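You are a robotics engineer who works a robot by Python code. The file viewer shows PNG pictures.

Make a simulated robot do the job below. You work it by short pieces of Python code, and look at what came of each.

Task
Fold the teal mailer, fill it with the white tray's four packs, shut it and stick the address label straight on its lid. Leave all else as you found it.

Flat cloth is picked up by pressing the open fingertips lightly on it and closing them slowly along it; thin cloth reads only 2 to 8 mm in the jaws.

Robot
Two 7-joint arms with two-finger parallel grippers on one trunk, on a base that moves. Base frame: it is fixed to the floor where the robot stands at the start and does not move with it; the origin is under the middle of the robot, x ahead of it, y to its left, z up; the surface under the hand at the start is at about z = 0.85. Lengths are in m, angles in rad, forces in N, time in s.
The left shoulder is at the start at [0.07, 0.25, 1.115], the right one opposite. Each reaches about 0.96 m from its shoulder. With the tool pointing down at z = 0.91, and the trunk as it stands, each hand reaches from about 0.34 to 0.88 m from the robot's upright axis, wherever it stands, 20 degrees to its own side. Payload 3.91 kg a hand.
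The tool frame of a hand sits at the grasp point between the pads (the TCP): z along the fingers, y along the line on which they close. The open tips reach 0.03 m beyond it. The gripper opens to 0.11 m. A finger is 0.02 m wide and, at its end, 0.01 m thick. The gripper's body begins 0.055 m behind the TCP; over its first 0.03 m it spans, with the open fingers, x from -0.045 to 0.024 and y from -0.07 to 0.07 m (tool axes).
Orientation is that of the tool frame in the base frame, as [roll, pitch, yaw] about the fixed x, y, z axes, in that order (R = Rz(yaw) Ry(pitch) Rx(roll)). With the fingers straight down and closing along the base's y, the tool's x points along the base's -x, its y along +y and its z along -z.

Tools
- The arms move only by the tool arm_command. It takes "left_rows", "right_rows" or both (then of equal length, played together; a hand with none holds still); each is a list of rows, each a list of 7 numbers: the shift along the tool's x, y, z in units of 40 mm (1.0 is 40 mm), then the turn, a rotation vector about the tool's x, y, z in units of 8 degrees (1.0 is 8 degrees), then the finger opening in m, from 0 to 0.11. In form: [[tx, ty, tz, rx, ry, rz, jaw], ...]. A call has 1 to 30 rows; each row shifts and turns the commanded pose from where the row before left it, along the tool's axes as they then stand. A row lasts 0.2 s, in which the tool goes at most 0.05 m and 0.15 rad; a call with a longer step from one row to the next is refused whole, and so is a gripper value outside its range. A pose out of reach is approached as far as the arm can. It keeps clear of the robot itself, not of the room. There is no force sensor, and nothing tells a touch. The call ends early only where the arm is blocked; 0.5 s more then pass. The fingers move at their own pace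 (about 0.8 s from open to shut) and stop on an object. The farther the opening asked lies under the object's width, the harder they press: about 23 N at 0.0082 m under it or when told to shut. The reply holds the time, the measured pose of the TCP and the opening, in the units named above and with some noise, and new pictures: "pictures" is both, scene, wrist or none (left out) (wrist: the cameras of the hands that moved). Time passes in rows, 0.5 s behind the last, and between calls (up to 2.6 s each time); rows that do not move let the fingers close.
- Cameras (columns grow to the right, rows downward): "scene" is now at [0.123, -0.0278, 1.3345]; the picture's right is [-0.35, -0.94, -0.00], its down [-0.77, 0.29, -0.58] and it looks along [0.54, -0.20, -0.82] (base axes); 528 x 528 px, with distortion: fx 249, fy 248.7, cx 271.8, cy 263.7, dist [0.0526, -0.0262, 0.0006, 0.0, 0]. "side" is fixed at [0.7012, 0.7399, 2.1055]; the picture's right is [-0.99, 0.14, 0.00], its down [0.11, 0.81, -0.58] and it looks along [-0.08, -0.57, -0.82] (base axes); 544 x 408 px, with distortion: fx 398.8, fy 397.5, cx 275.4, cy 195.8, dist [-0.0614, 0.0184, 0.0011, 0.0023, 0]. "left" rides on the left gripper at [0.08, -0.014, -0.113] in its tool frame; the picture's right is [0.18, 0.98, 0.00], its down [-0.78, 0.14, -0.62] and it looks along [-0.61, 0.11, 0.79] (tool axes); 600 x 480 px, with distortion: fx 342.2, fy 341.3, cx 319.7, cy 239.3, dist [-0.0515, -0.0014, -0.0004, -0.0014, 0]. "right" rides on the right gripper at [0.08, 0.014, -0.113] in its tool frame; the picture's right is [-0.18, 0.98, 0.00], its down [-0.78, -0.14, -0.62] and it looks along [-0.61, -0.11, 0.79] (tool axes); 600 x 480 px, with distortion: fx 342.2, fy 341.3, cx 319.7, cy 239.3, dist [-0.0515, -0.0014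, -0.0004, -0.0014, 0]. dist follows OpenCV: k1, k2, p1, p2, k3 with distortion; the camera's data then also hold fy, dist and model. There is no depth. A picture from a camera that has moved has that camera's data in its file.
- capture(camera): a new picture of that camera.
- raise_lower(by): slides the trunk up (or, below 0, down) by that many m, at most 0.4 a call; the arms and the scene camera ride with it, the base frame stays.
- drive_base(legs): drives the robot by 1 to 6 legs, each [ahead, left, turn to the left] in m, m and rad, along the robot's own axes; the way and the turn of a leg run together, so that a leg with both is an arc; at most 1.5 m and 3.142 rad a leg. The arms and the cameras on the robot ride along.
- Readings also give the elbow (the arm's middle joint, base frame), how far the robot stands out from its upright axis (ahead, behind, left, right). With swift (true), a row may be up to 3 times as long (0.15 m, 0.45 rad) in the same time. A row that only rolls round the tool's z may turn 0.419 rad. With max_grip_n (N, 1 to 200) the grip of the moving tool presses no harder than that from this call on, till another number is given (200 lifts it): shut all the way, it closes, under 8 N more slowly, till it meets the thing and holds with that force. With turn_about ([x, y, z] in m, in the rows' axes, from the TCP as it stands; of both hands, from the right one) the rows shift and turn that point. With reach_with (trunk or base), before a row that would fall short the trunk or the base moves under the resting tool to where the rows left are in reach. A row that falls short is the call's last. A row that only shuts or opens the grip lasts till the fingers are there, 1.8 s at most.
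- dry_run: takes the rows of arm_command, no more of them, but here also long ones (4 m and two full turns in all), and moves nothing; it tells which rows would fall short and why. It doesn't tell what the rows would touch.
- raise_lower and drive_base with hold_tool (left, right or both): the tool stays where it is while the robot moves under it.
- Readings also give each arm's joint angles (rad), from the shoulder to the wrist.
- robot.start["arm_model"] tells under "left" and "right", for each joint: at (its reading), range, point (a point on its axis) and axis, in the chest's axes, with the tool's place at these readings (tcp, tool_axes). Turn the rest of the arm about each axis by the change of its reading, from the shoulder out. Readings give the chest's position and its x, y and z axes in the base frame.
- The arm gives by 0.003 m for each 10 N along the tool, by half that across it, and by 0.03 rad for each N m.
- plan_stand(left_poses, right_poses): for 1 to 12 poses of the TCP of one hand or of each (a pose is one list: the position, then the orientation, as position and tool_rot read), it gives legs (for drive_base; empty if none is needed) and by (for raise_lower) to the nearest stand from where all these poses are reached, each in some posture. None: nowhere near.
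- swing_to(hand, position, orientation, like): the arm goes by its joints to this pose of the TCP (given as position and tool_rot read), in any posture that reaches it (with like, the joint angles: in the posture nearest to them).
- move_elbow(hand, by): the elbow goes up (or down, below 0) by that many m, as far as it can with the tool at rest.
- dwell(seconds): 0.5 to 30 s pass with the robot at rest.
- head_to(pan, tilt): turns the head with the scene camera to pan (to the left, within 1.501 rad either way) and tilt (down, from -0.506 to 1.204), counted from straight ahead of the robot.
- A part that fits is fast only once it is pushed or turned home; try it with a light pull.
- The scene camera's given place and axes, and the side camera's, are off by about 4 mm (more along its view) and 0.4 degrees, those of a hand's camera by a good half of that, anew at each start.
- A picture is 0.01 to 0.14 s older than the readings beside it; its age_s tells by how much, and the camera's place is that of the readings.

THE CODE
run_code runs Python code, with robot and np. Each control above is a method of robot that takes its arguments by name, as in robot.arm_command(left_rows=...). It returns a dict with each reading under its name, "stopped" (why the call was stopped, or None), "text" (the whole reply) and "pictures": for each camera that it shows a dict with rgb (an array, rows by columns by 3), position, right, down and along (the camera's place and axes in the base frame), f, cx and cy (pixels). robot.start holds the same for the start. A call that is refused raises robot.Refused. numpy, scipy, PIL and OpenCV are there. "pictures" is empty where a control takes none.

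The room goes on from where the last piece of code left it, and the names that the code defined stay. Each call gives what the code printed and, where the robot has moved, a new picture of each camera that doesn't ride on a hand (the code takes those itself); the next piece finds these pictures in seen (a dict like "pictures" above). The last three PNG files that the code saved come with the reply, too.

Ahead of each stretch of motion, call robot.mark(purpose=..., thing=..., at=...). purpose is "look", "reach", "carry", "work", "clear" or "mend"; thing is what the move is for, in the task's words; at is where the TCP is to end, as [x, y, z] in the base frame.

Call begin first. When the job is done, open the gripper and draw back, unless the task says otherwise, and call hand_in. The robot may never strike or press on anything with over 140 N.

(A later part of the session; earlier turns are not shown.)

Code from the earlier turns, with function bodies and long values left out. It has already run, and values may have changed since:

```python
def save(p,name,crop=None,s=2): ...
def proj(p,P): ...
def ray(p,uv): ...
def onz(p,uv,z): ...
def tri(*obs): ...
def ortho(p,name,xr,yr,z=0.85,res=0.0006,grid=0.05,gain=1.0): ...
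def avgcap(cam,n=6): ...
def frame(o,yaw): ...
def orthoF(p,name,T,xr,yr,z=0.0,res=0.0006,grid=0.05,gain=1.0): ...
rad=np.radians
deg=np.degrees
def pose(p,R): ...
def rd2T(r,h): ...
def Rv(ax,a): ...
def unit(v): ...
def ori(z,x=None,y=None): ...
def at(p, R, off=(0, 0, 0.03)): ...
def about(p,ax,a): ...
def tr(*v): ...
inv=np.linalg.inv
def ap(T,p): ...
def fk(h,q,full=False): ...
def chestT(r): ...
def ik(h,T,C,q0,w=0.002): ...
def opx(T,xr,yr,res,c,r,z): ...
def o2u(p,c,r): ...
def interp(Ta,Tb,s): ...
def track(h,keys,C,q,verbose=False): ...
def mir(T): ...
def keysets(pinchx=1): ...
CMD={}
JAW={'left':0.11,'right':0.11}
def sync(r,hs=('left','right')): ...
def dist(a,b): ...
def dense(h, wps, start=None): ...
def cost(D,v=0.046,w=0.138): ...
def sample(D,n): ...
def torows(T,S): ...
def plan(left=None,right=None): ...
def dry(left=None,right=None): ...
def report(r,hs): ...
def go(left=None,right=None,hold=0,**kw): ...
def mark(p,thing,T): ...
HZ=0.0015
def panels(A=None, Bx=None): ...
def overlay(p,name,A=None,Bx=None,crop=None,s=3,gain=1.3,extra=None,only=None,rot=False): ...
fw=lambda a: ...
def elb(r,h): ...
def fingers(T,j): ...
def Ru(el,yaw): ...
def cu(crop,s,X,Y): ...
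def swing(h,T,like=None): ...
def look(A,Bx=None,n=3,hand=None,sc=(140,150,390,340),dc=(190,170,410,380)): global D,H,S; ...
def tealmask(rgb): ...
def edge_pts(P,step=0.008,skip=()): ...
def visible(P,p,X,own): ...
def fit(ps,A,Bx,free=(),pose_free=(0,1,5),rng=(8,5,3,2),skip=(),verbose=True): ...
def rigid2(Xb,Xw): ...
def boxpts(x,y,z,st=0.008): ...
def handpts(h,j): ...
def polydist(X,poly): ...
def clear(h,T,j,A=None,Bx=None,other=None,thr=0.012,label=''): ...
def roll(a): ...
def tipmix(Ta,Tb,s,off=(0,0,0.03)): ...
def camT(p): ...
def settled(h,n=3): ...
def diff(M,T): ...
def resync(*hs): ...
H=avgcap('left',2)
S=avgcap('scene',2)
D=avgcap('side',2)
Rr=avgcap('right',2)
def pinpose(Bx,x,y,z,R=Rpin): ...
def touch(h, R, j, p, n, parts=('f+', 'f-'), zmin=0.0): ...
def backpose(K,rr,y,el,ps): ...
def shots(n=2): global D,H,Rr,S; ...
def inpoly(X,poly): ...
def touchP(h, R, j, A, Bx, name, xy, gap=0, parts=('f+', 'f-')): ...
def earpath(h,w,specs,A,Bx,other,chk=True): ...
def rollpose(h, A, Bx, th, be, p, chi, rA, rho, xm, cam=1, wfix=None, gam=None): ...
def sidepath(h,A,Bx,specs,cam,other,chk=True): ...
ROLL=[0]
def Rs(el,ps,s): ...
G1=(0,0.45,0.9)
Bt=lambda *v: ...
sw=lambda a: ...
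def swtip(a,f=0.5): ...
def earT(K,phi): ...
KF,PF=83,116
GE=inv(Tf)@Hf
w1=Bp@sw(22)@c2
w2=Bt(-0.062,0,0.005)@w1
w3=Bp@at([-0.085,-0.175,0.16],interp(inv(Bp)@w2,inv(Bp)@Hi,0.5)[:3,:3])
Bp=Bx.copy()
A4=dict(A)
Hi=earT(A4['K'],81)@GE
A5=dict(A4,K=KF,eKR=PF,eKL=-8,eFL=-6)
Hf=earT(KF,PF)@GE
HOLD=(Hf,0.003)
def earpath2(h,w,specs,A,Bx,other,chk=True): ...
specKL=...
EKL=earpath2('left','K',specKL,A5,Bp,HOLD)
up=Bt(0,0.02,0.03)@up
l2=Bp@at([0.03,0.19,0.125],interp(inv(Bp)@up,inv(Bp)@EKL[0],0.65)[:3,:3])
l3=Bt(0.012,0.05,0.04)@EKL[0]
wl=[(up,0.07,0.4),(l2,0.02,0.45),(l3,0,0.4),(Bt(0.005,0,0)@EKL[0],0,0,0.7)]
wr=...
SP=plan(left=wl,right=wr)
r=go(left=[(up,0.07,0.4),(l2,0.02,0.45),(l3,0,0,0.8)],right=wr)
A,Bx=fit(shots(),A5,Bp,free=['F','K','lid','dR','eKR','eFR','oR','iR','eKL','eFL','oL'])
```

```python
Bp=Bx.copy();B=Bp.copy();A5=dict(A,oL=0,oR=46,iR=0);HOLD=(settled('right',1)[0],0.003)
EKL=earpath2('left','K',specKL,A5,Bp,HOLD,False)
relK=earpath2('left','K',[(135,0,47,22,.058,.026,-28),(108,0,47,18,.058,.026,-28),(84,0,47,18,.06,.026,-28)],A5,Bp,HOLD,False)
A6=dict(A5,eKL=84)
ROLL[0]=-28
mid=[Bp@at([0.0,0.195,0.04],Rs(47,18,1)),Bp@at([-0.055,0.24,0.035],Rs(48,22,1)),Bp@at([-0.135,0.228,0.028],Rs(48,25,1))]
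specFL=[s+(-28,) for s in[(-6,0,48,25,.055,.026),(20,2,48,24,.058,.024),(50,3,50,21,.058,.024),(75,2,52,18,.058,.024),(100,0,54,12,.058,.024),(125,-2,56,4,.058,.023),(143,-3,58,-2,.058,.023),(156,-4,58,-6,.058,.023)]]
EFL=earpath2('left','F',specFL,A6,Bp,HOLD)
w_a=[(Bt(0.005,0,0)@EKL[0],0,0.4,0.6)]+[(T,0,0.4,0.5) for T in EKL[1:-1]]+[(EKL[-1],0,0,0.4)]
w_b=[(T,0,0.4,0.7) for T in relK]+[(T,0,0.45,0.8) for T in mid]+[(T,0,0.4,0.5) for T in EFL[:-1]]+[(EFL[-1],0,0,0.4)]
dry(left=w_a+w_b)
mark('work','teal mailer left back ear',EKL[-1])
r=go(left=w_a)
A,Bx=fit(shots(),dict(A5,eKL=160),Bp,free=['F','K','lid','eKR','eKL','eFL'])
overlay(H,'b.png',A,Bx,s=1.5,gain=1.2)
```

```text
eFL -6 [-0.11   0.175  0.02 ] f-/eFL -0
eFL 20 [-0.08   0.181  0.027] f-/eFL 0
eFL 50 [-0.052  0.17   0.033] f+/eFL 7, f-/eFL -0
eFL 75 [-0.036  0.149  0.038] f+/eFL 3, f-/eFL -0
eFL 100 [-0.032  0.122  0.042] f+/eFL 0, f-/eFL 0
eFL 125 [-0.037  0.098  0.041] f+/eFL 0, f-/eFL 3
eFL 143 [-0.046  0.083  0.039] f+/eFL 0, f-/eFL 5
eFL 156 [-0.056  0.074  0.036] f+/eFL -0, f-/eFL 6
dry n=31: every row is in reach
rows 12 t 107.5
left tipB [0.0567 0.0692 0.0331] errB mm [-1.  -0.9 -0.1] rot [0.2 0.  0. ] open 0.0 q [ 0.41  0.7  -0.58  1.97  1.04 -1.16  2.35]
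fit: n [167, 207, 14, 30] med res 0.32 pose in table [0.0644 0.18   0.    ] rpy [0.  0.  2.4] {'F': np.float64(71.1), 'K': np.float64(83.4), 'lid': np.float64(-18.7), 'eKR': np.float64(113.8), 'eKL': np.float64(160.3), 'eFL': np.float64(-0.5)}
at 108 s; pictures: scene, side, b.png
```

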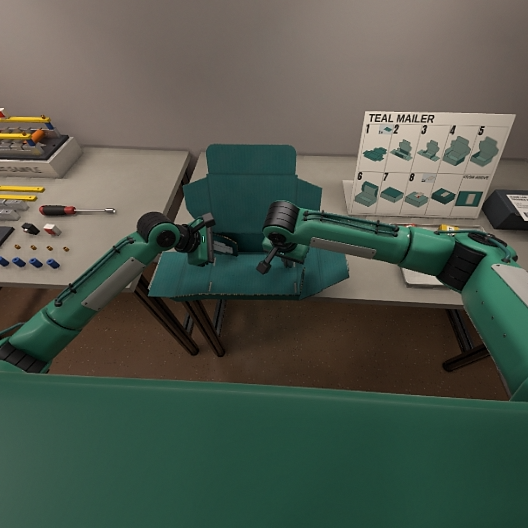

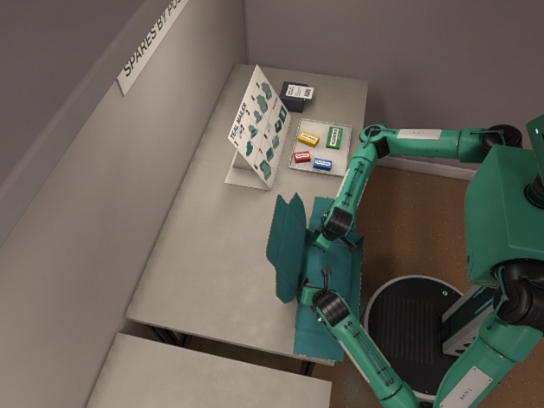

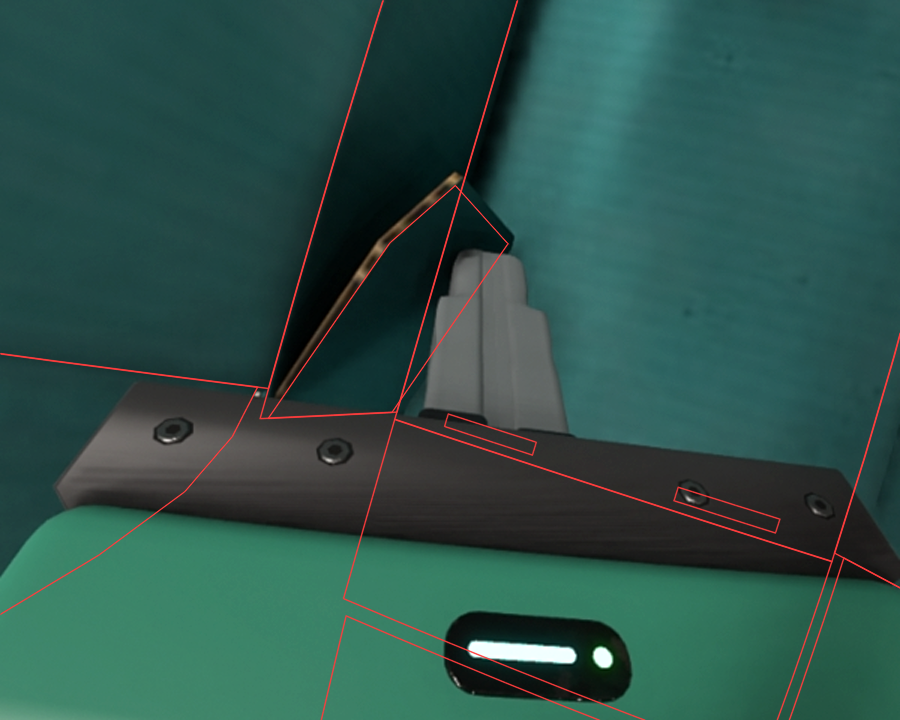

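```python
mark('work','teal mailer left front ear',EFL[-1])
r=go(left=w_b)
A,Bx=fit(shots(),dict(A6,F=69,eFL=155),Bp,free=['F','K','lid','eKR','eKL','eFL'])
overlay(H,'b.png',A,Bx,s=1.5,gain=1.2)
A7=dict(A,eFL=80);Bp=Bx.copy();B=Bp.copy()
def palmF(T,j,A,Bx,h='left'):
    # largest front-wall angle forced by the gripper body, i.e. smallest F at which the body is clear of the wall
    X=ap(T,np.concatenate([handpts(h,j)[k] for k in('body','f+','f-','cam')]));Xb=ap(inv(Bx),X)
    m=(np.abs(Xb[:,1])<0.1235)&(np.hypot(Xb[:,0]+.081,Xb[:,2]-HZ)<0.075)&(Xb[:,2]>0.01)
    if not m.any(): return None
    a=deg(np.arctan2(Xb[m,2]-HZ,-(Xb[m,0]+.081-0.0015)));i=a.argmax();return round(a[i],1),np.round(Xb[m][i],3)
specL=[(12,0,12,3,.05,.04,-.058),(25,8,12,3,.056,.045,-.04),(45,12,16,3,.058,.048,-.015),(68,14,20,3,.058,.05,-.008),(86,22,22,3,.058,.052,-.005),(90,38,18,2,.058,.053,-.004),(90,52,10,1,.058,.054,-.002),(90,70,8,0,.06,.055,0),(90,90,8,0,.06,.055,0),(90,105,25,0,.056,.055,0),(90,122,52,0,.048,.055,0),(90,142,70,0,.038,.055,0),(90,160,78,0,.03,.055,0)]
WL=sidepath('left',A7,Bp,specL,1,HOLD)
for sp,(T,w) in zip(specL,WL): print(sp[:2],palmF(T,w,A7,Bp),'tips x',ap(inv(Bp),ap(T,[[0,w/2+.005,.03],[0,-w/2-.005,.03]]))[:,0])
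track('left',[(str(i),T) for i,(T,w) in enumerate(WL) if i%2==0],chestT(r),np.array([0.4,0.7,-1.2,2.2,-0.5,-1.3,2.8]),True);
```

```text
rows 20 t 112.2
left tipB [-0.0566  0.074   0.0354] errB mm [-0.8 -0.5 -0.4] rot [ 0.  -0.2  0.2] open 0.0 q [ 0.48  0.81 -0.7   2.09  1.33 -1.41  1.92]
fit: n [168, 213, 30, 27] med res 0.30 pose in table [0.0646 0.1801 0.    ] rpy [0.   0.   2.27] {'F': np.float64(72.3), 'K': np.float64(83.2), 'lid': np.float64(-18.4), 'eKR': np.float64(113.9), 'eKL': np.float64(82.7), 'eFL': np.float64(160.5)}
th 12 be 0 w 0.062 [-0.058  0.212  0.004] f+/oL -0, f+/table 3, f-/iL -1, f-/table 2
th 25 be 8 w 0.063 [-0.04   0.214  0.028] f+/oL -0, f+/table -2, f-/iL -0
th 45 be 12 w 0.068 [-0.015  0.203  0.058] f+/oL -0, f+/iL 6, f-/iL 0
th 68 be 14 w 0.072 [-0.008  0.167  0.087] f+/oL -0, f+/iL 0, f-/iL 0, body/iL 0
th 86 be 22 w 0.075 [-0.005  0.133  0.097] f+/eFL 7, f+/oL -0, f+/iL 2, f-/iL 0, body/F 6, body/eFL 8, body/iL 3
th 90 be 38 w 0.074 [-0.004  0.119  0.095] f+/eFL 3, f+/oL -0, f+/iL 5, f-/iL 0, body/F 3, body/eFL 2
th 90 be 52 w 0.073 [-0.002  0.112  0.092] f+/eFL 3, f+/oL -0, f-/iL -0, body/F -1, body/eFL -1, body/iL 7
th 90 be 70 w 0.071 [-0.     0.105  0.087] f+/eFL 3, f+/oL -0, f-/iL -0, body/F -1, body/eFL -1, body/oL 5, body/iL 7
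th 90 be 90 w 0.067 [0.    0.1   0.077] f+/eFL 3, f+/oL -0, f-/iL -0, body/F -1, body/eFL 0, body/oL 4, body/iL 6
th 90 be 105 w 0.064 [-0.     0.099  0.067] f+/eFL 3, f+/oL 0, f+/iL 5, f-/iL 0, body/F 2, body/eFL 4, body/oL 7
th 90 be 122 w 0.056 [0.    0.101 0.054] f+/eFL 3, f+/oL 0, f+/iL 5, f-/iL 0
th 90 be 142 w 0.042 [-0.     0.106  0.04 ] f+/eFL 3, f+/eKL 3, f+/oL 0, f+/iL 6, f-/iL 0
th 90 be 160 w 0.034 [0.    0.113 0.03 ] f+/eFL 7, f+/eKL 3, f+/oL -0, f+/iL 6, f-/iL 0
(12, 0) None tips x [-0.0614 -0.0546]
(25, 8) None tips x [-0.0456 -0.0344]
(45, 12) None tips x [-0.025 -0.005]
(68, 14) None tips x [-0.0221  0.0061]
(86, 22) None tips x [-0.0202  0.0102]
(90, 38) None tips x [-0.015  0.007]
(90, 52) (np.float64(81.1), array([-0.091,  0.123,  0.076])) tips x [-0.0073  0.0033]
(90, 70) (np.float64(83.8), array([-0.088,  0.116,  0.075])) tips x [-0.0036  0.0036]
(90, 90) (np.float64(85.0), array([-0.086,  0.12 ,  0.076])) tips x [-0.0022  0.0022]
(90, 105) None tips x [-0.0046  0.0046]
(90, 122) None tips x [-0.0053  0.0053]
(90, 142) None tips x [-0.0004  0.0004]
(90, 160) (np.float64(158.8), array([-0.012,  0.088,  0.028])) tips x [ 0.0058 -0.0058]
0          err 0.0000 q [-0.59  0.1   0.06  2.23  0.12 -0.28  2.93] elbowB [-0.64  0.22  0.04]
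2          err 0.0000 q [-0.42  0.16  0.02  2.33  0.02 -0.62  2.31] elbowB [-0.58  0.24  0.02]
4          err 0.0000 q [-0.21  0.25 -0.27  2.41 -0.25 -1.02  1.81] elbowB [-0.5   0.28  0.  ]
6          err 0.0000 q [-0.26  0.29 -0.4   2.32 -0.65 -0.78  1.68] elbowB [-0.52  0.29  0.01]
8          err 0.0000 q [-0.21  0.37 -0.52  2.26 -0.83 -0.83  1.42] elbowB [-0.5   0.32  0.01]
10         err 0.0000 q [ 0.2   0.39 -0.53  2.29  0.06 -1.72  0.88] elbowB [-0.35  0.33  0.02]
12         err 0.0000 q [ 0.45  0.47 -0.58  2.08  0.57 -1.97  0.54] elbowB [-0.27  0.35  0.07]
at 112 s; pictures: scene, side, b.png
```

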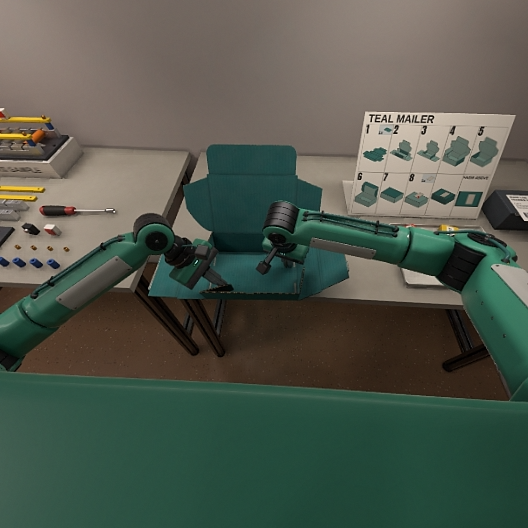

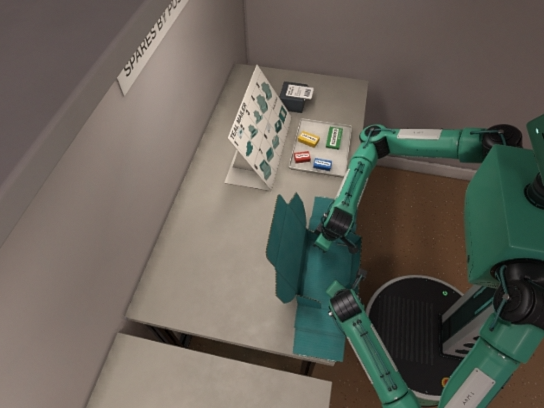

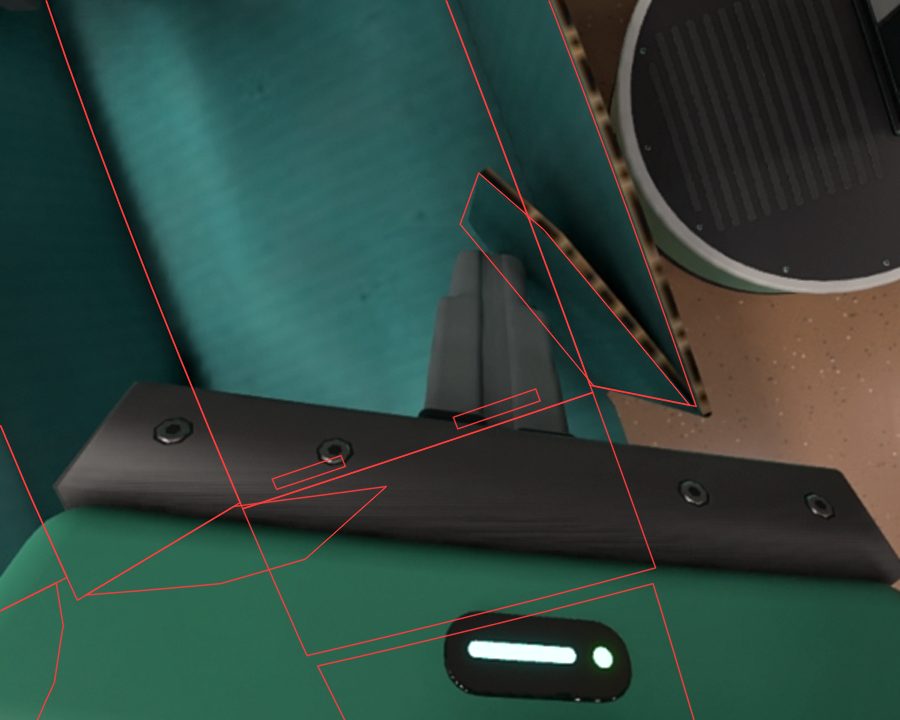

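```python
def dirv(p,chi): return np.array([np.cos(rad(p))*np.cos(rad(chi)),np.cos(rad(p))*np.sin(rad(chi)),-np.sin(rad(p))])
def bpose(h,Bx,th,be,p,chi,rho,xB,w,gam):
    P,TS=panels({'oR':th,'iR':be},np.eye(4));d=dirv(p,chi);R=ori(d,y=gam)
    pB=ap(TS['iR'],[xB,-.2062-rho,0]);nB=TS['iR'][:3,2]
    T=at(pB,R,(0,w/2+.005,.03));X=ap(T,handpts('right',w)['f+']);m=inpoly(X,P['iR'])
    T=tr(*(-nB*((X[m]-pB)@nB).max()))@T
    return Bx@(mir(T) if h=='left' else T),w
specB=[(0,0,14,4,.045,-.060,0,G1),(8,2,13,4,.045,-.059,0,G1),(17,6,13,4,.047,-.048,0,G1),(26,10,14,5,.05,-.018,0.008,G1),(43,17,18,7,.052,-.006,0.035,(0,.4,.9)),(60,23,22,9,.052,-.003,0.06,(0,.35,.9)),(75,27,26,11,.052,-.002,0.073,(0,.3,.9))]
WB=[bpose('left',Bp,*s) for s in specB]
for s,(T,w) in zip(specB,WB): clear('left',T,w,dict(A7,F=75,oL=s[0],iL=s[1]),Bp,HOLD,thr=0.008,label='%s %s'%(s[:2],np.round(ap(inv(Bp),ap(T,[0,0,.03])),3)))
specL=[(87,31,29,12,.056,.052,-.021),(90,50,36,12,.058,.054,-.02),(90,72,44,12,.06,.055,-.019),(90,98,53,10,.056,.055,-.017),(90,122,62,6,.048,.055,-.015),(90,142,70,3,.038,.055,-.012),(90,160,76,0,.03,.055,-.01)]
WL=sidepath('left',dict(A7,F=76),Bp,specL,1,HOLD)
relF=earpath2('left','F',[(132,-2,56,4,.058,.024,-28),(106,-1,54,14,.058,.024,-28),(82,-1,52,24,.06,.024,-28)],A7,Bp,HOLD,False)
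Rq=mir(pose([0,0,0],ori(dirv(28,18),y=G1)))[:3,:3]
def fpush(F,gap=0): return touchP('left',Rq,0,dict(A7,F=F),Bp,'F',(-.081-.056,0.10),gap)
T0=WB[0][0]
app=[(tipmix(relF[-1],Bt(-0.0,0.06,0)@fpush(72,0.012),0.5),0,0.45),(Bt(-0.005,0.055,0)@fpush(72,0.012),0,0.45),(fpush(72,0.010),0,0.35,0.7),(fpush(87),0,0,0.4)]
app2=[(fpush(72,0.008),0,0.4,0.6),(Bt(-0.05,-0.04,0.02)@T0,0,0.45),(Bt(-0.042,0,-0.008)@T0,0,0.45,0.8),(Bt(0,0,-0.006)@T0,0,0,0.5)]
wl=[(T,0,0.4,0.7) for T in relF]+app+app2
for T,j in plan(left=wl)['left'][4:]: clear('left',T,0,dict(A7,eFL=82),Bp,HOLD,thr=0.008,label=np.round(ap(inv(Bp),ap(T,[0,0,.03])),3))
dry(left=wl+WB[1:]+WL);
```

```text
(0, 0) [-0.061  0.254 -0.017] f+/iL 8, f+/table 5, f-/iL -1, f-/table 3
(8, 2) [-0.06   0.255 -0.   ] f+/table 5, f-/iL -0, f-/table 5
(17, 6) [-0.049  0.255  0.025] f-/iL -0
(26, 10) [-0.02   0.256  0.04 ] f-/iL 0
(43, 17) [-0.011  0.238  0.073] f-/iL 0
(60, 23) [-0.013  0.198  0.092] f-/iL -0
(75, 27) [-0.016  0.162  0.098] f-/iL -0
th 87 be 31 w 0.080 [-0.021  0.127  0.095] f+/eFL 6, f+/oL -0, f-/iL 0
th 90 be 50 w 0.080 [-0.02   0.113  0.092] f+/eFL 3, f+/oL 0, f-/iL 0
th 90 be 72 w 0.075 [-0.019  0.104  0.084] f+/eFL 3, f+/oL 0, f-/iL 0
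th 90 be 98 w 0.067 [-0.017  0.1    0.069] f+/eFL 3, f+/oL 0, f-/iL 0
th 90 be 122 w 0.055 [-0.015  0.101  0.053] f+/eFL 3, f+/oL 0, f+/iL 7, f-/iL 0
th 90 be 142 w 0.043 [-0.012  0.105  0.04 ] f+/eFL 3, f+/oL 0, f+/iL 7, f-/iL 0
th 90 be 160 w 0.033 [-0.01   0.113  0.03 ] f+/eFL 4, f+/eKL 4, f+/oL -0, f+/iL 6, f-/iL 0
[-0.043  0.142  0.043] f+/eFL 3, f-/eFL 2
[-0.052  0.145  0.043] f+/eFL 8, f-/eFL 5
[-0.062  0.147  0.043] 
[-0.072  0.149  0.044] 
[-0.082  0.151  0.045] 
[-0.092  0.152  0.045] 
[-0.102  0.153  0.046] 
[-0.113  0.153  0.046] 
[-0.123  0.143  0.047] 
[-0.121  0.113  0.048] 
[-0.107  0.1    0.052] f+/F 2, f-/F -0
[-0.098  0.1    0.055] f+/F -1, f+/eFL 6, f-/F -1
[-0.115  0.116  0.043] f-/F 8
[-0.114  0.155  0.026] 
[-0.111  0.196  0.01 ] 
[-0.108  0.23  -0.008] 
[-0.094  0.252 -0.023] 
[-0.072  0.254 -0.023] 
[-0.061  0.254 -0.023] f+/table 5, f-/iL 1, f-/table 3
dry n=40: left hand would fall short: row 9, 10, 11, 12 (row 9: joint 4 at its end (1 is at the shoulder); short by 0.027 m and 0.279 rad; another posture of the arm reaches the last pose; with reach_with the robot looks for a place from which the rows are in reach)
at 112 s; pictures: scene, side
```

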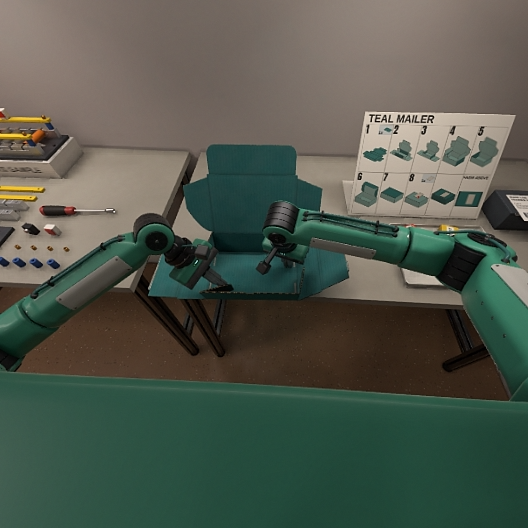

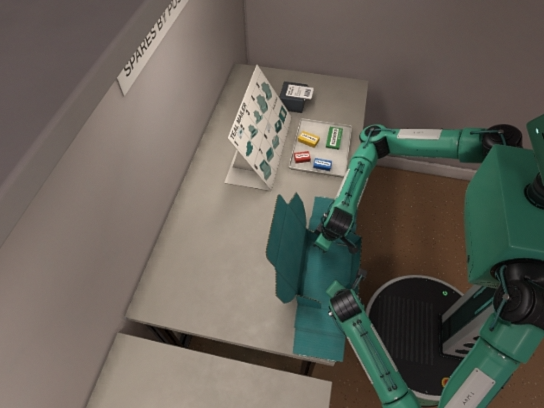

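```python
ROLL[0]=-28;Rq=Rs(48,32,1)
WB[0]=bpose('left',Bp,0,0,14,6,.045,-.0615,0,G1);WB[1]=bpose('left',Bp,8,2,13,6,.045,-.0605,0,G1);T0=WB[0][0]
app=[(Bt(0.0,0.06,0)@fpush(72,0.014),0,0.45),(fpush(72,0.012),0,0.35,0.7),(fpush(88),0,0,0.4)]
app2=[(fpush(72,0.010),0,0.4,0.6),(tipmix(fpush(72,0.02),Bt(-0.05,0,0.02)@T0,0.75),0,0.45),(Bt(-0.042,0,-0.010)@T0,0,0.45,0.8),(Bt(0,0,-0.007)@T0,0,0,0.5)]
wl=[(T,0,0.4,0.7) for T in relF]+app+app2
for T,j in plan(left=wl)['left'][4:]: clear('left',T,0,dict(A7,eFL=82),Bp,HOLD,thr=0.008,label=np.round(ap(inv(Bp),ap(T,[0,0,.03])),3))
dry(left=wl);dry(left=wl+WB[1:]+WL);
```

```text
[-0.067  0.148  0.044] 
[-0.108  0.153  0.046] 
[-0.123  0.127  0.047] 
[-0.117  0.101  0.049] f-/F 6, f-/eFL 8
[-0.099  0.1    0.055] f+/F -1, f+/eFL 4, f-/F -1, f-/eFL -0
[-0.112  0.1    0.051] f-/F 1, f-/eFL 3
[-0.118  0.116  0.042] 
[-0.118  0.131  0.037] 
[-0.118  0.147  0.032] 
[-0.118  0.162  0.027] 
[-0.117  0.177  0.023] 
[-0.116  0.192  0.018] 
[-0.115  0.207  0.012] 
[-0.113  0.222  0.004] 
[-0.109  0.237 -0.009] 
[-0.097  0.252 -0.024] 
[-0.074  0.254 -0.024] 
[-0.062  0.254 -0.024] f+/table 6, f-/iL 3, f-/table 4
dry n=22: every row is in reach
dry n=40: left hand would fall short: row 11 (row 11: joint 4 at its end (1 is at the shoulder); short by 0.006 m and 0.07 rad; another posture of the arm reaches the last pose; with reach_with the robot looks for a place from which the rows are in reach)
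at 112 s; pictures: scene, side
```

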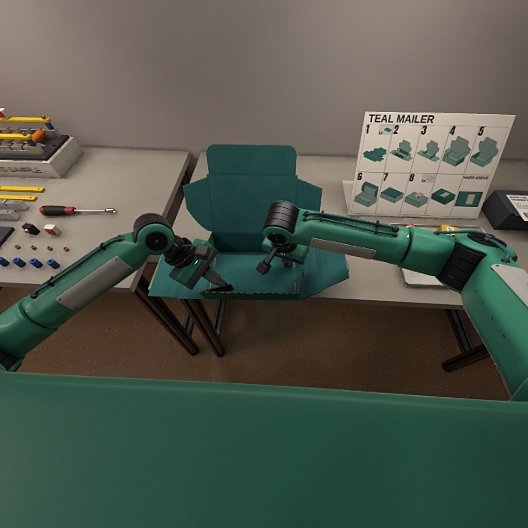

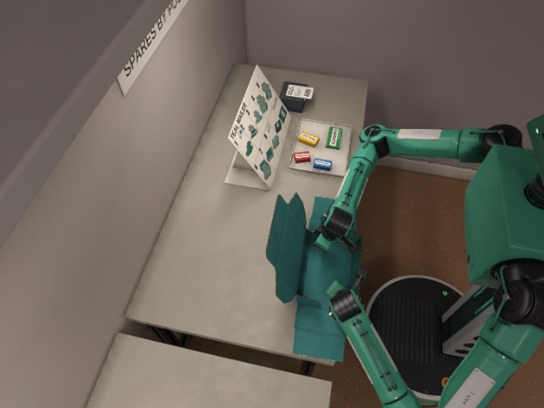

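```python
Rm=interp(pose([0,0,0],Rq),inv(Bp)@T0,0.55)[:3,:3]
app2=[(fpush(72,0.010),0,0.4,0.6),(Bp@at([-0.112,0.21,0.012],Rm),0,0.45),(Bt(-0.038,0,-0.012)@T0,0,0.45,0.8),(Bt(0,0,-0.007)@T0,0,0,0.5)]
wl=[(T,0,0.4,0.7) for T in relF]+app+app2
for T,j in plan(left=wl)['left'][9:]: clear('left',T,0,dict(A7,eFL=82),Bp,HOLD,thr=0.008,label=np.round(ap(inv(Bp),ap(T,[0,0,.03])),3))
d1=dry(left=wl);d2=dry(left=wl+WB[1:]+WL)
assert 'every row' in d1['text'] and 'every row' in d2['text']
mark('reach','teal mailer left side wall',T0)
r=go(left=wl);print(elb(r,'left'))
print('left err',diff(settled('left',1)[0],CMD['left']),'right err',diff(settled('right',1)[0],CMD['right']))
A,Bx=fit(shots(),dict(A7,F=75,eFL=82),Bp,free=['F','K','lid','eKR','eKL','eFL','eFR','oR'])
overlay(S,'a.png',A,Bx,crop=(130,130,380,340),s=4);overlay(H,'b.png',A,Bx,s=1.5,gain=1.3)
```

```text
[-0.109  0.1    0.052] f-/F -1, f-/eFL 0
[-0.117  0.118  0.042] 
[-0.117  0.138  0.034] 
[-0.116  0.157  0.028] 
[-0.114  0.176  0.021] 
[-0.112  0.194  0.015] 
[-0.11   0.209  0.008] 
[-0.108  0.222 -0.   ] 
[-0.106  0.232 -0.009] 
[-0.102  0.242 -0.017] 
[-0.095  0.251 -0.025] 
[-0.073  0.254 -0.025] 
[-0.062  0.254 -0.024] f+/table 6, f-/iL 3, f-/table 4
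dry n=22: every row is in reach
dry n=39: every row is in reach
rows 22 t 117.1
left tipB [-0.0627  0.2554 -0.0236] errB mm [-0.4  1.9  0.2] rot [-0.1  0.2  0. ] open 0.0 q [-0.63  0.6  -0.09  2.16 -0.84 -0.33  2.42]
[-0.609  0.419  0.103]
left err (array([-2.1,  0.6, -2. ]), array([-0.2 ,  0.28, -0.12])) right err (array([-2.4,  0.4,  8.3]), array([0.73, 1.28, 1.31]))
fit: n [229, 242, 29, 24] med res 0.29 pose in table [0.0651 0.1801 0.    ] rpy [0.   0.   2.25] {'F': np.float64(78.5), 'K': np.float64(83.7), 'lid': np.float64(-19.0), 'eKR': np.float64(113.8), 'eKL': np.float64(82.6), 'eFL': np.float64(83.3), 'eFR': np.float64(77.4), 'oR': np.float64(43.1)}
at 117 s; pictures: scene, side, a.png, b.png
```

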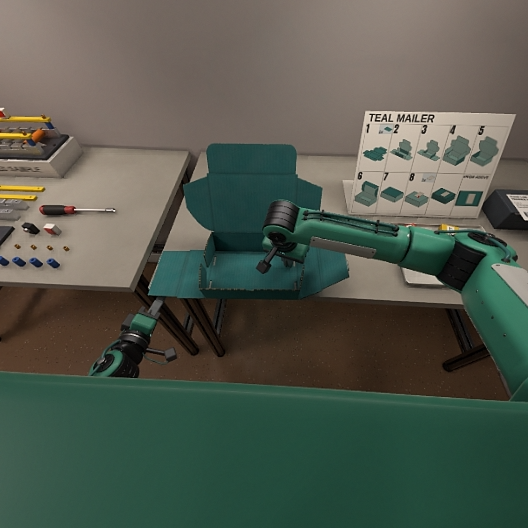

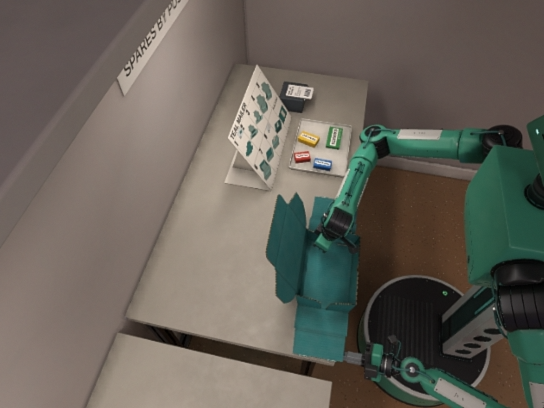

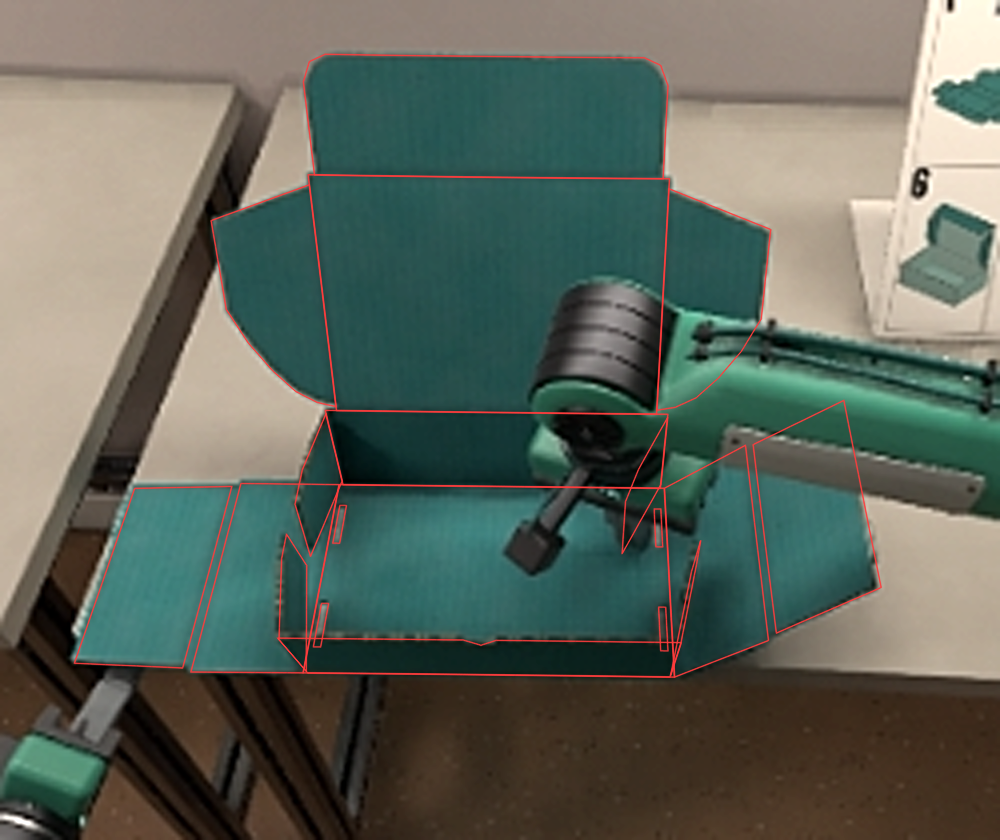

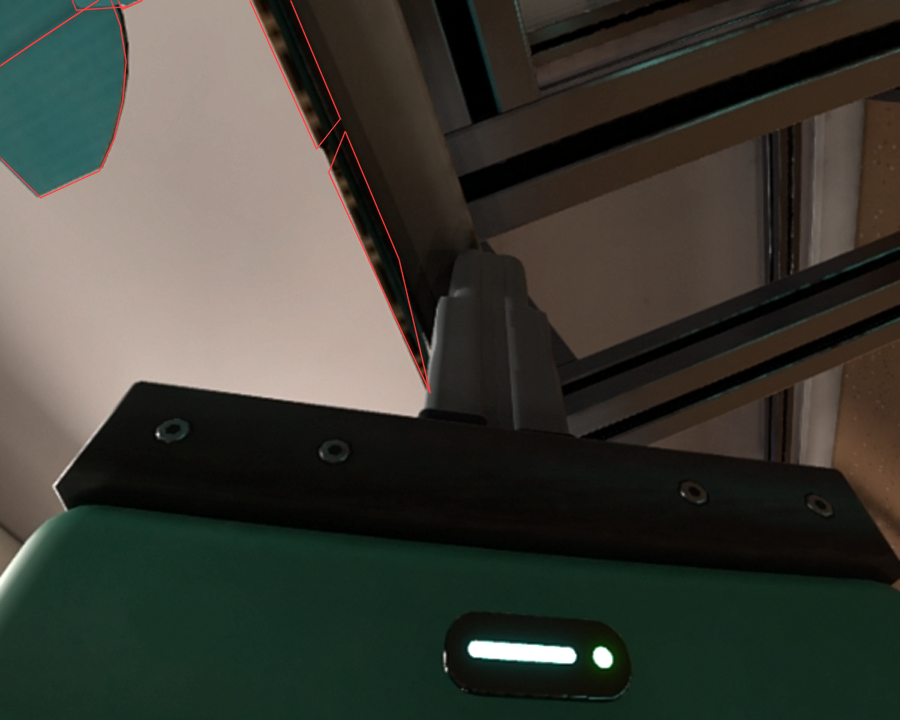

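```python
A8=dict(A)
mark('work','teal mailer left side wall',WL[0][0])
r=go(left=[(T,w,0.4,0.4) for T,w in WB[1:]]+[(WL[0][0],WL[0][1],0,0.35)]);print(elb(r,'left'))
print('left err',diff(settled('left',1)[0],CMD['left']),'right err',diff(settled('right',1)[0],CMD['right']))
A,Bx=fit(shots(),dict(A8,oL=86,iL=31,eKL=88,eFL=88),Bp,free=['F','K','lid','eKL','eFL','oL','iL'])
overlay(S,'a.png',A,Bx,crop=(150,150,350,330),s=5);overlay(D,'b.png',A,Bx,crop=(250,220,400,370),s=5);overlay(H,'c.png',A,Bx,s=1.5,gain=1.4)
```

```text
rows 15 t 121.1
left tipB [-0.0224  0.1332  0.0969] errB mm [-1.3  5.9  1.8] rot [1.2 0.2 0.4] open 0.0806 q [-0.01  0.74 -0.52  2.47 -0.06 -1.18  2.14]
[-0.411  0.451  0.084]
left err (array([-2.5,  2. ,  1.2]), array([1.16, 0.23, 0.34])) right err (array([ 0.5, -0.1,  7.5]), array([-0.  , -0.08, -0.18]))
fit: n [193, 205, 67, 26] med res 0.33 pose in table [0.0827 0.1855 0.    ] rpy [ 0.    0.   -5.98] {'F': np.float64(77.6), 'K': np.float64(83.8), 'lid': np.float64(-19.3), 'eKL': np.float64(80.0), 'eFL': np.float64(127.1), 'oL': np.float64(98.7), 'iL': np.float64(11.7)}
at 121 s; pictures: scene, side, a.png, b.png, c.png
```

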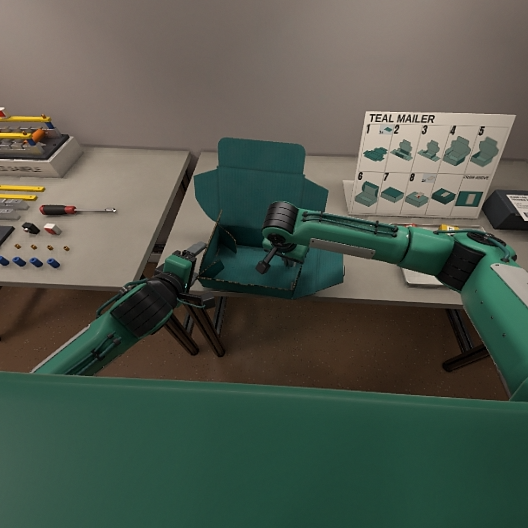

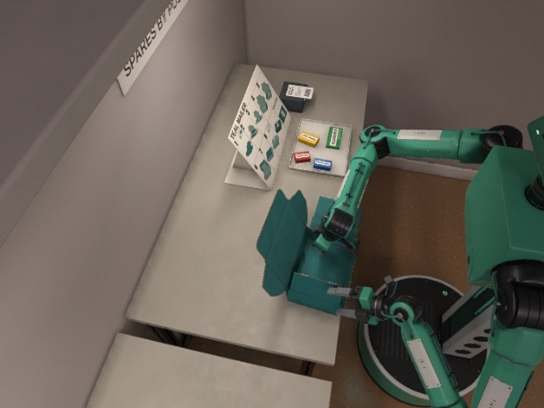

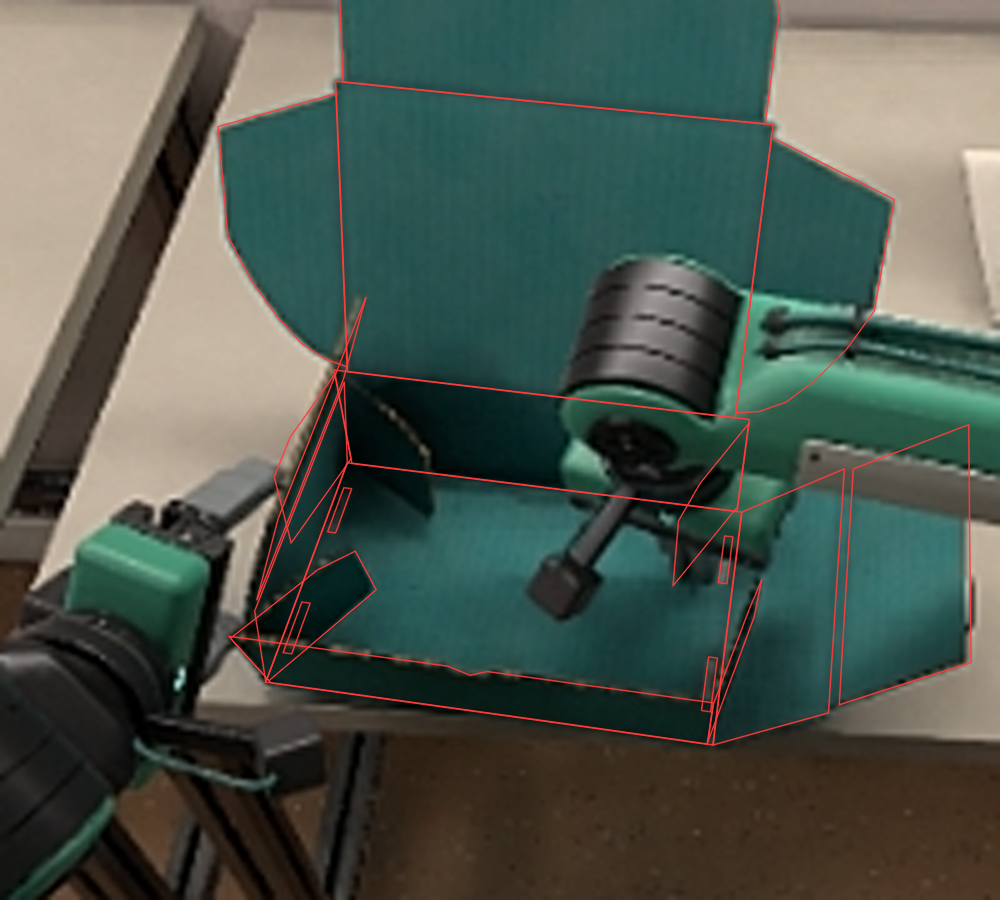

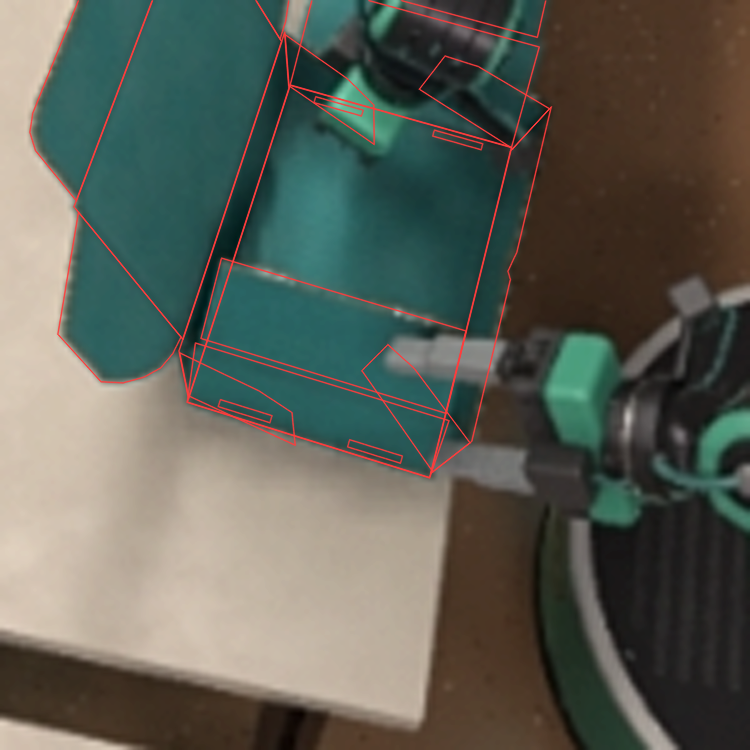

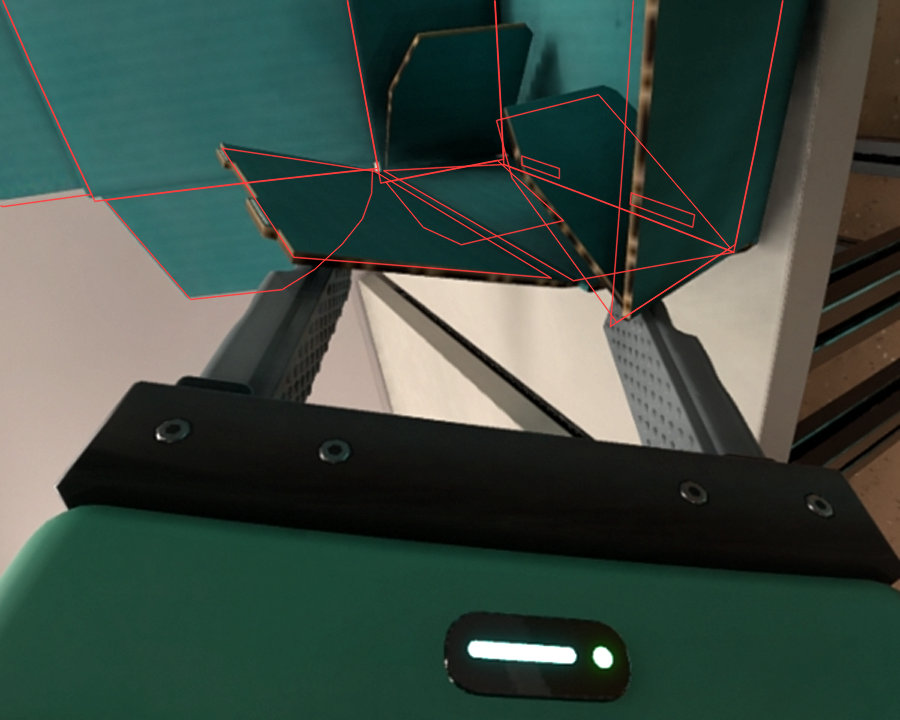

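```python
A,Bx=fit([S,D,H,Rr],dict(A,eKL=143,eKR=122),Bx,free=['F','K','lid','eKL','eFL','oL','iL','eKR'])
Bp=Bx.copy();B=Bp.copy();A9=dict(A);HOLD=(settled('right',1)[0],0.003)
def tips(T,w,Bx=None): return np.round(ap(inv(B if Bx is None else Bx),ap(T,[[0,w/2+.005,.03],[0,-w/2-.005,.03]])),4)
print('now (A,B)',tips(settled('left',1)[0],JAW['left']),'cmd',tips(CMD['left'],JAW['left']))
def rollB(h,Bx,th,be,p,chi,rA,rho,xB,gapA=0):
    T,w=rollpose(h,None,Bx,th,be,p,chi,rA,rho,0)
    iB=1 if h=='left' else 0
    return tr(*(Bx[:3,0]*(xB-tips(T,w,Bx)[iB,0])))@T,w
xB=-0.033
specL=[(88,22,22,14,.056,.052),(80,30,14,14,.056,.052),(86,42,15,14,.056,.053),(88,58,19,14,.057,.054),(89,76,27,14,.058,.055),(89,98,44,14,.056,.055),(89,122,62,10,.048,.055),(89,142,70,4,.038,.055),(90,160,74,0,.03,.055)]
WL=[rollB('left',Bp,*s,xB) for s in specL]
for s,(T,w) in zip(specL,WL): clear('left',T,w,dict(A9,oL=s[0],iL=s[1],eFL=89,eKL=89),Bp,HOLD,thr=0.008,label='%s w %.3f %s'%(s[:2],w,tips(T,w)[:,0]))
dry(left=WL);
```

```text
fit: n [205, 207, 86, 18] med res 0.35 pose in table [0.0826 0.1855 0.    ] rpy [ 0.    0.   -5.97] {'F': np.float64(77.9), 'K': np.float64(83.9), 'lid': np.float64(-19.4), 'eKL': np.float64(145.8), 'eFL': np.float64(131.1), 'oL': np.float64(98.7), 'iL': np.float64(11.8), 'eKR': np.float64(123.0)}
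now (A,B) [[-0.0801  0.1286  0.0581]
 [-0.0382  0.1058  0.1343]] cmd [[-0.0769  0.126   0.0568]
 [-0.0356  0.1044  0.1337]]
(88, 22) w 0.075 [-0.0606 -0.033 ] f+/eFL 5, f+/oL -0, f-/iL 0
(80, 30) w 0.073 [-0.0494 -0.033 ] f+/oL -0, f-/iL 0
(86, 42) w 0.074 [-0.0446 -0.033 ] f+/eFL 6, f+/oL -0, f-/iL 0
(88, 58) w 0.073 [-0.0426 -0.033 ] f+/eFL 4, f+/oL -0, f-/iL 0
(89, 76) w 0.071 [-0.0416 -0.033 ] f+/eFL 3, f+/oL 0, f-/iL 0
(89, 98) w 0.065 [-0.0418 -0.033 ] f+/eFL 3, f+/oL 0, f-/iL 0
(89, 122) w 0.055 [-0.0382 -0.033 ] f+/eFL 3, f+/oL 0, f-/iL 0
(89, 142) w 0.042 [-0.0328 -0.033 ] f+/eFL 3, f+/oL 0, f+/iL 6, f-/iL 0
(90, 160) w 0.033 [-0.0242 -0.033 ] f+/eFL 2, f+/oL 0, f+/iL 6, f-/iL -0
dry n=18: every row is in reach
at 121 s; pictures: scene, side
```

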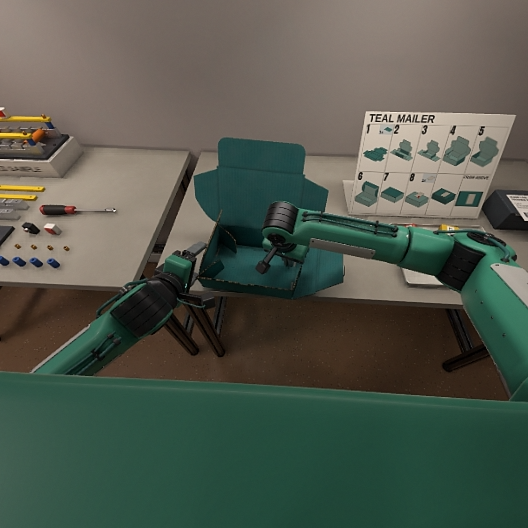

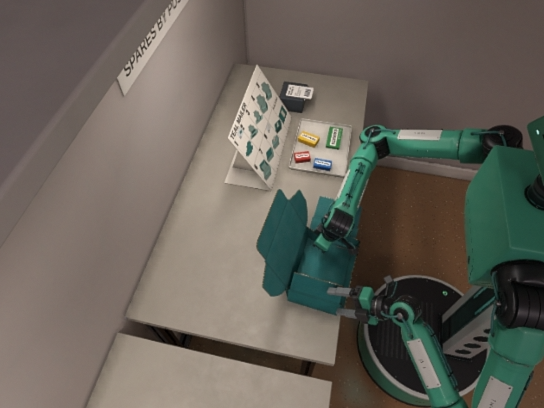

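```python
xB=-0.035
pre=[rollB('left',Bp,*s,xB) for s in[(86,22,29,14,.056,.052),(72,40,27,14,.056,.054),(72,42,12,14,.056,.054),(80,44,13,14,.056,.054),(87,46,15,14,.056,.054)]]
for T,w in pre: clear('left',T,w,dict(A9,oL=80,iL=28,eFL=89,eKL=89),Bp,HOLD,thr=0.006,label='w %.3f %s'%(w,tips(T,w)[:,0]))
d1=dry(left=pre);assert 'every row' in d1['text']
mark('mend','teal mailer left side wall',pre[-1][0])
r=go(left=[(T,w,0.3,0.35) for T,w in pre[:-1]]+[(pre[-1][0],pre[-1][1],0,0.25)])
print('left err',diff(settled('left',1)[0],CMD['left']),'right err',diff(settled('right',1)[0],CMD['right']))
A,Bx=fit(shots(),dict(A9,oL=85,iL=46,eKL=90,eFL=90),Bp,free=['F','K','lid','eKL','eFL','oL','iL'])
print(tips(settled('left',1)[0],JAW['left'],Bx))
overlay(S,'a.png',A,Bx,crop=(170,190,330,320),s=6);overlay(H,'c.png',A,Bx,crop=(100,0,600,320),s=2.2,gain=1.7)
```

```text
w 0.080 [-0.0758 -0.035 ] f+/oL -1, f-/iL -1
w 0.083 [-0.0744 -0.035 ] f-/iL 5
w 0.075 [-0.0486 -0.035 ] f-/iL 4
w 0.075 [-0.046 -0.035] f+/oL -0, f-/iL -1
w 0.075 [-0.0448 -0.035 ] f+/eFL 5, f+/oL -1, f-/iL -1
dry n=7: every row is in reach
rows 13 t 124.3
left tipB [-0.0388  0.1195  0.0924] errB mm [ 1.  -0.1 -0.9] rot [-0.1 -0.2  0.4] open 0.0749 q [-0.14  0.84 -0.45  2.35 -0.22 -0.63  2.  ]
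left err (array([-0.5, -1.6, -0.3]), array([-0.09, -0.27,  0.18])) right err (array([ 0.5, -0. ,  7.5]), array([ 0.09, -0.09, -0.28]))
fit: n [198, 203, 93, 15] med res 0.29 pose in table [0.0827 0.1853 0.    ] rpy [ 0.    0.   -5.87] {'F': np.float64(77.1), 'K': np.float64(83.5), 'lid': np.float64(-18.7), 'eKL': np.float64(86.4), 'eFL': np.float64(102.3), 'oL': np.float64(95.5), 'iL': np.float64(30.8)}
[[-0.0451  0.1388  0.0566]
 [-0.0356  0.0973  0.1296]]
at 124 s; pictures: scene, side, a.png, c.png
```

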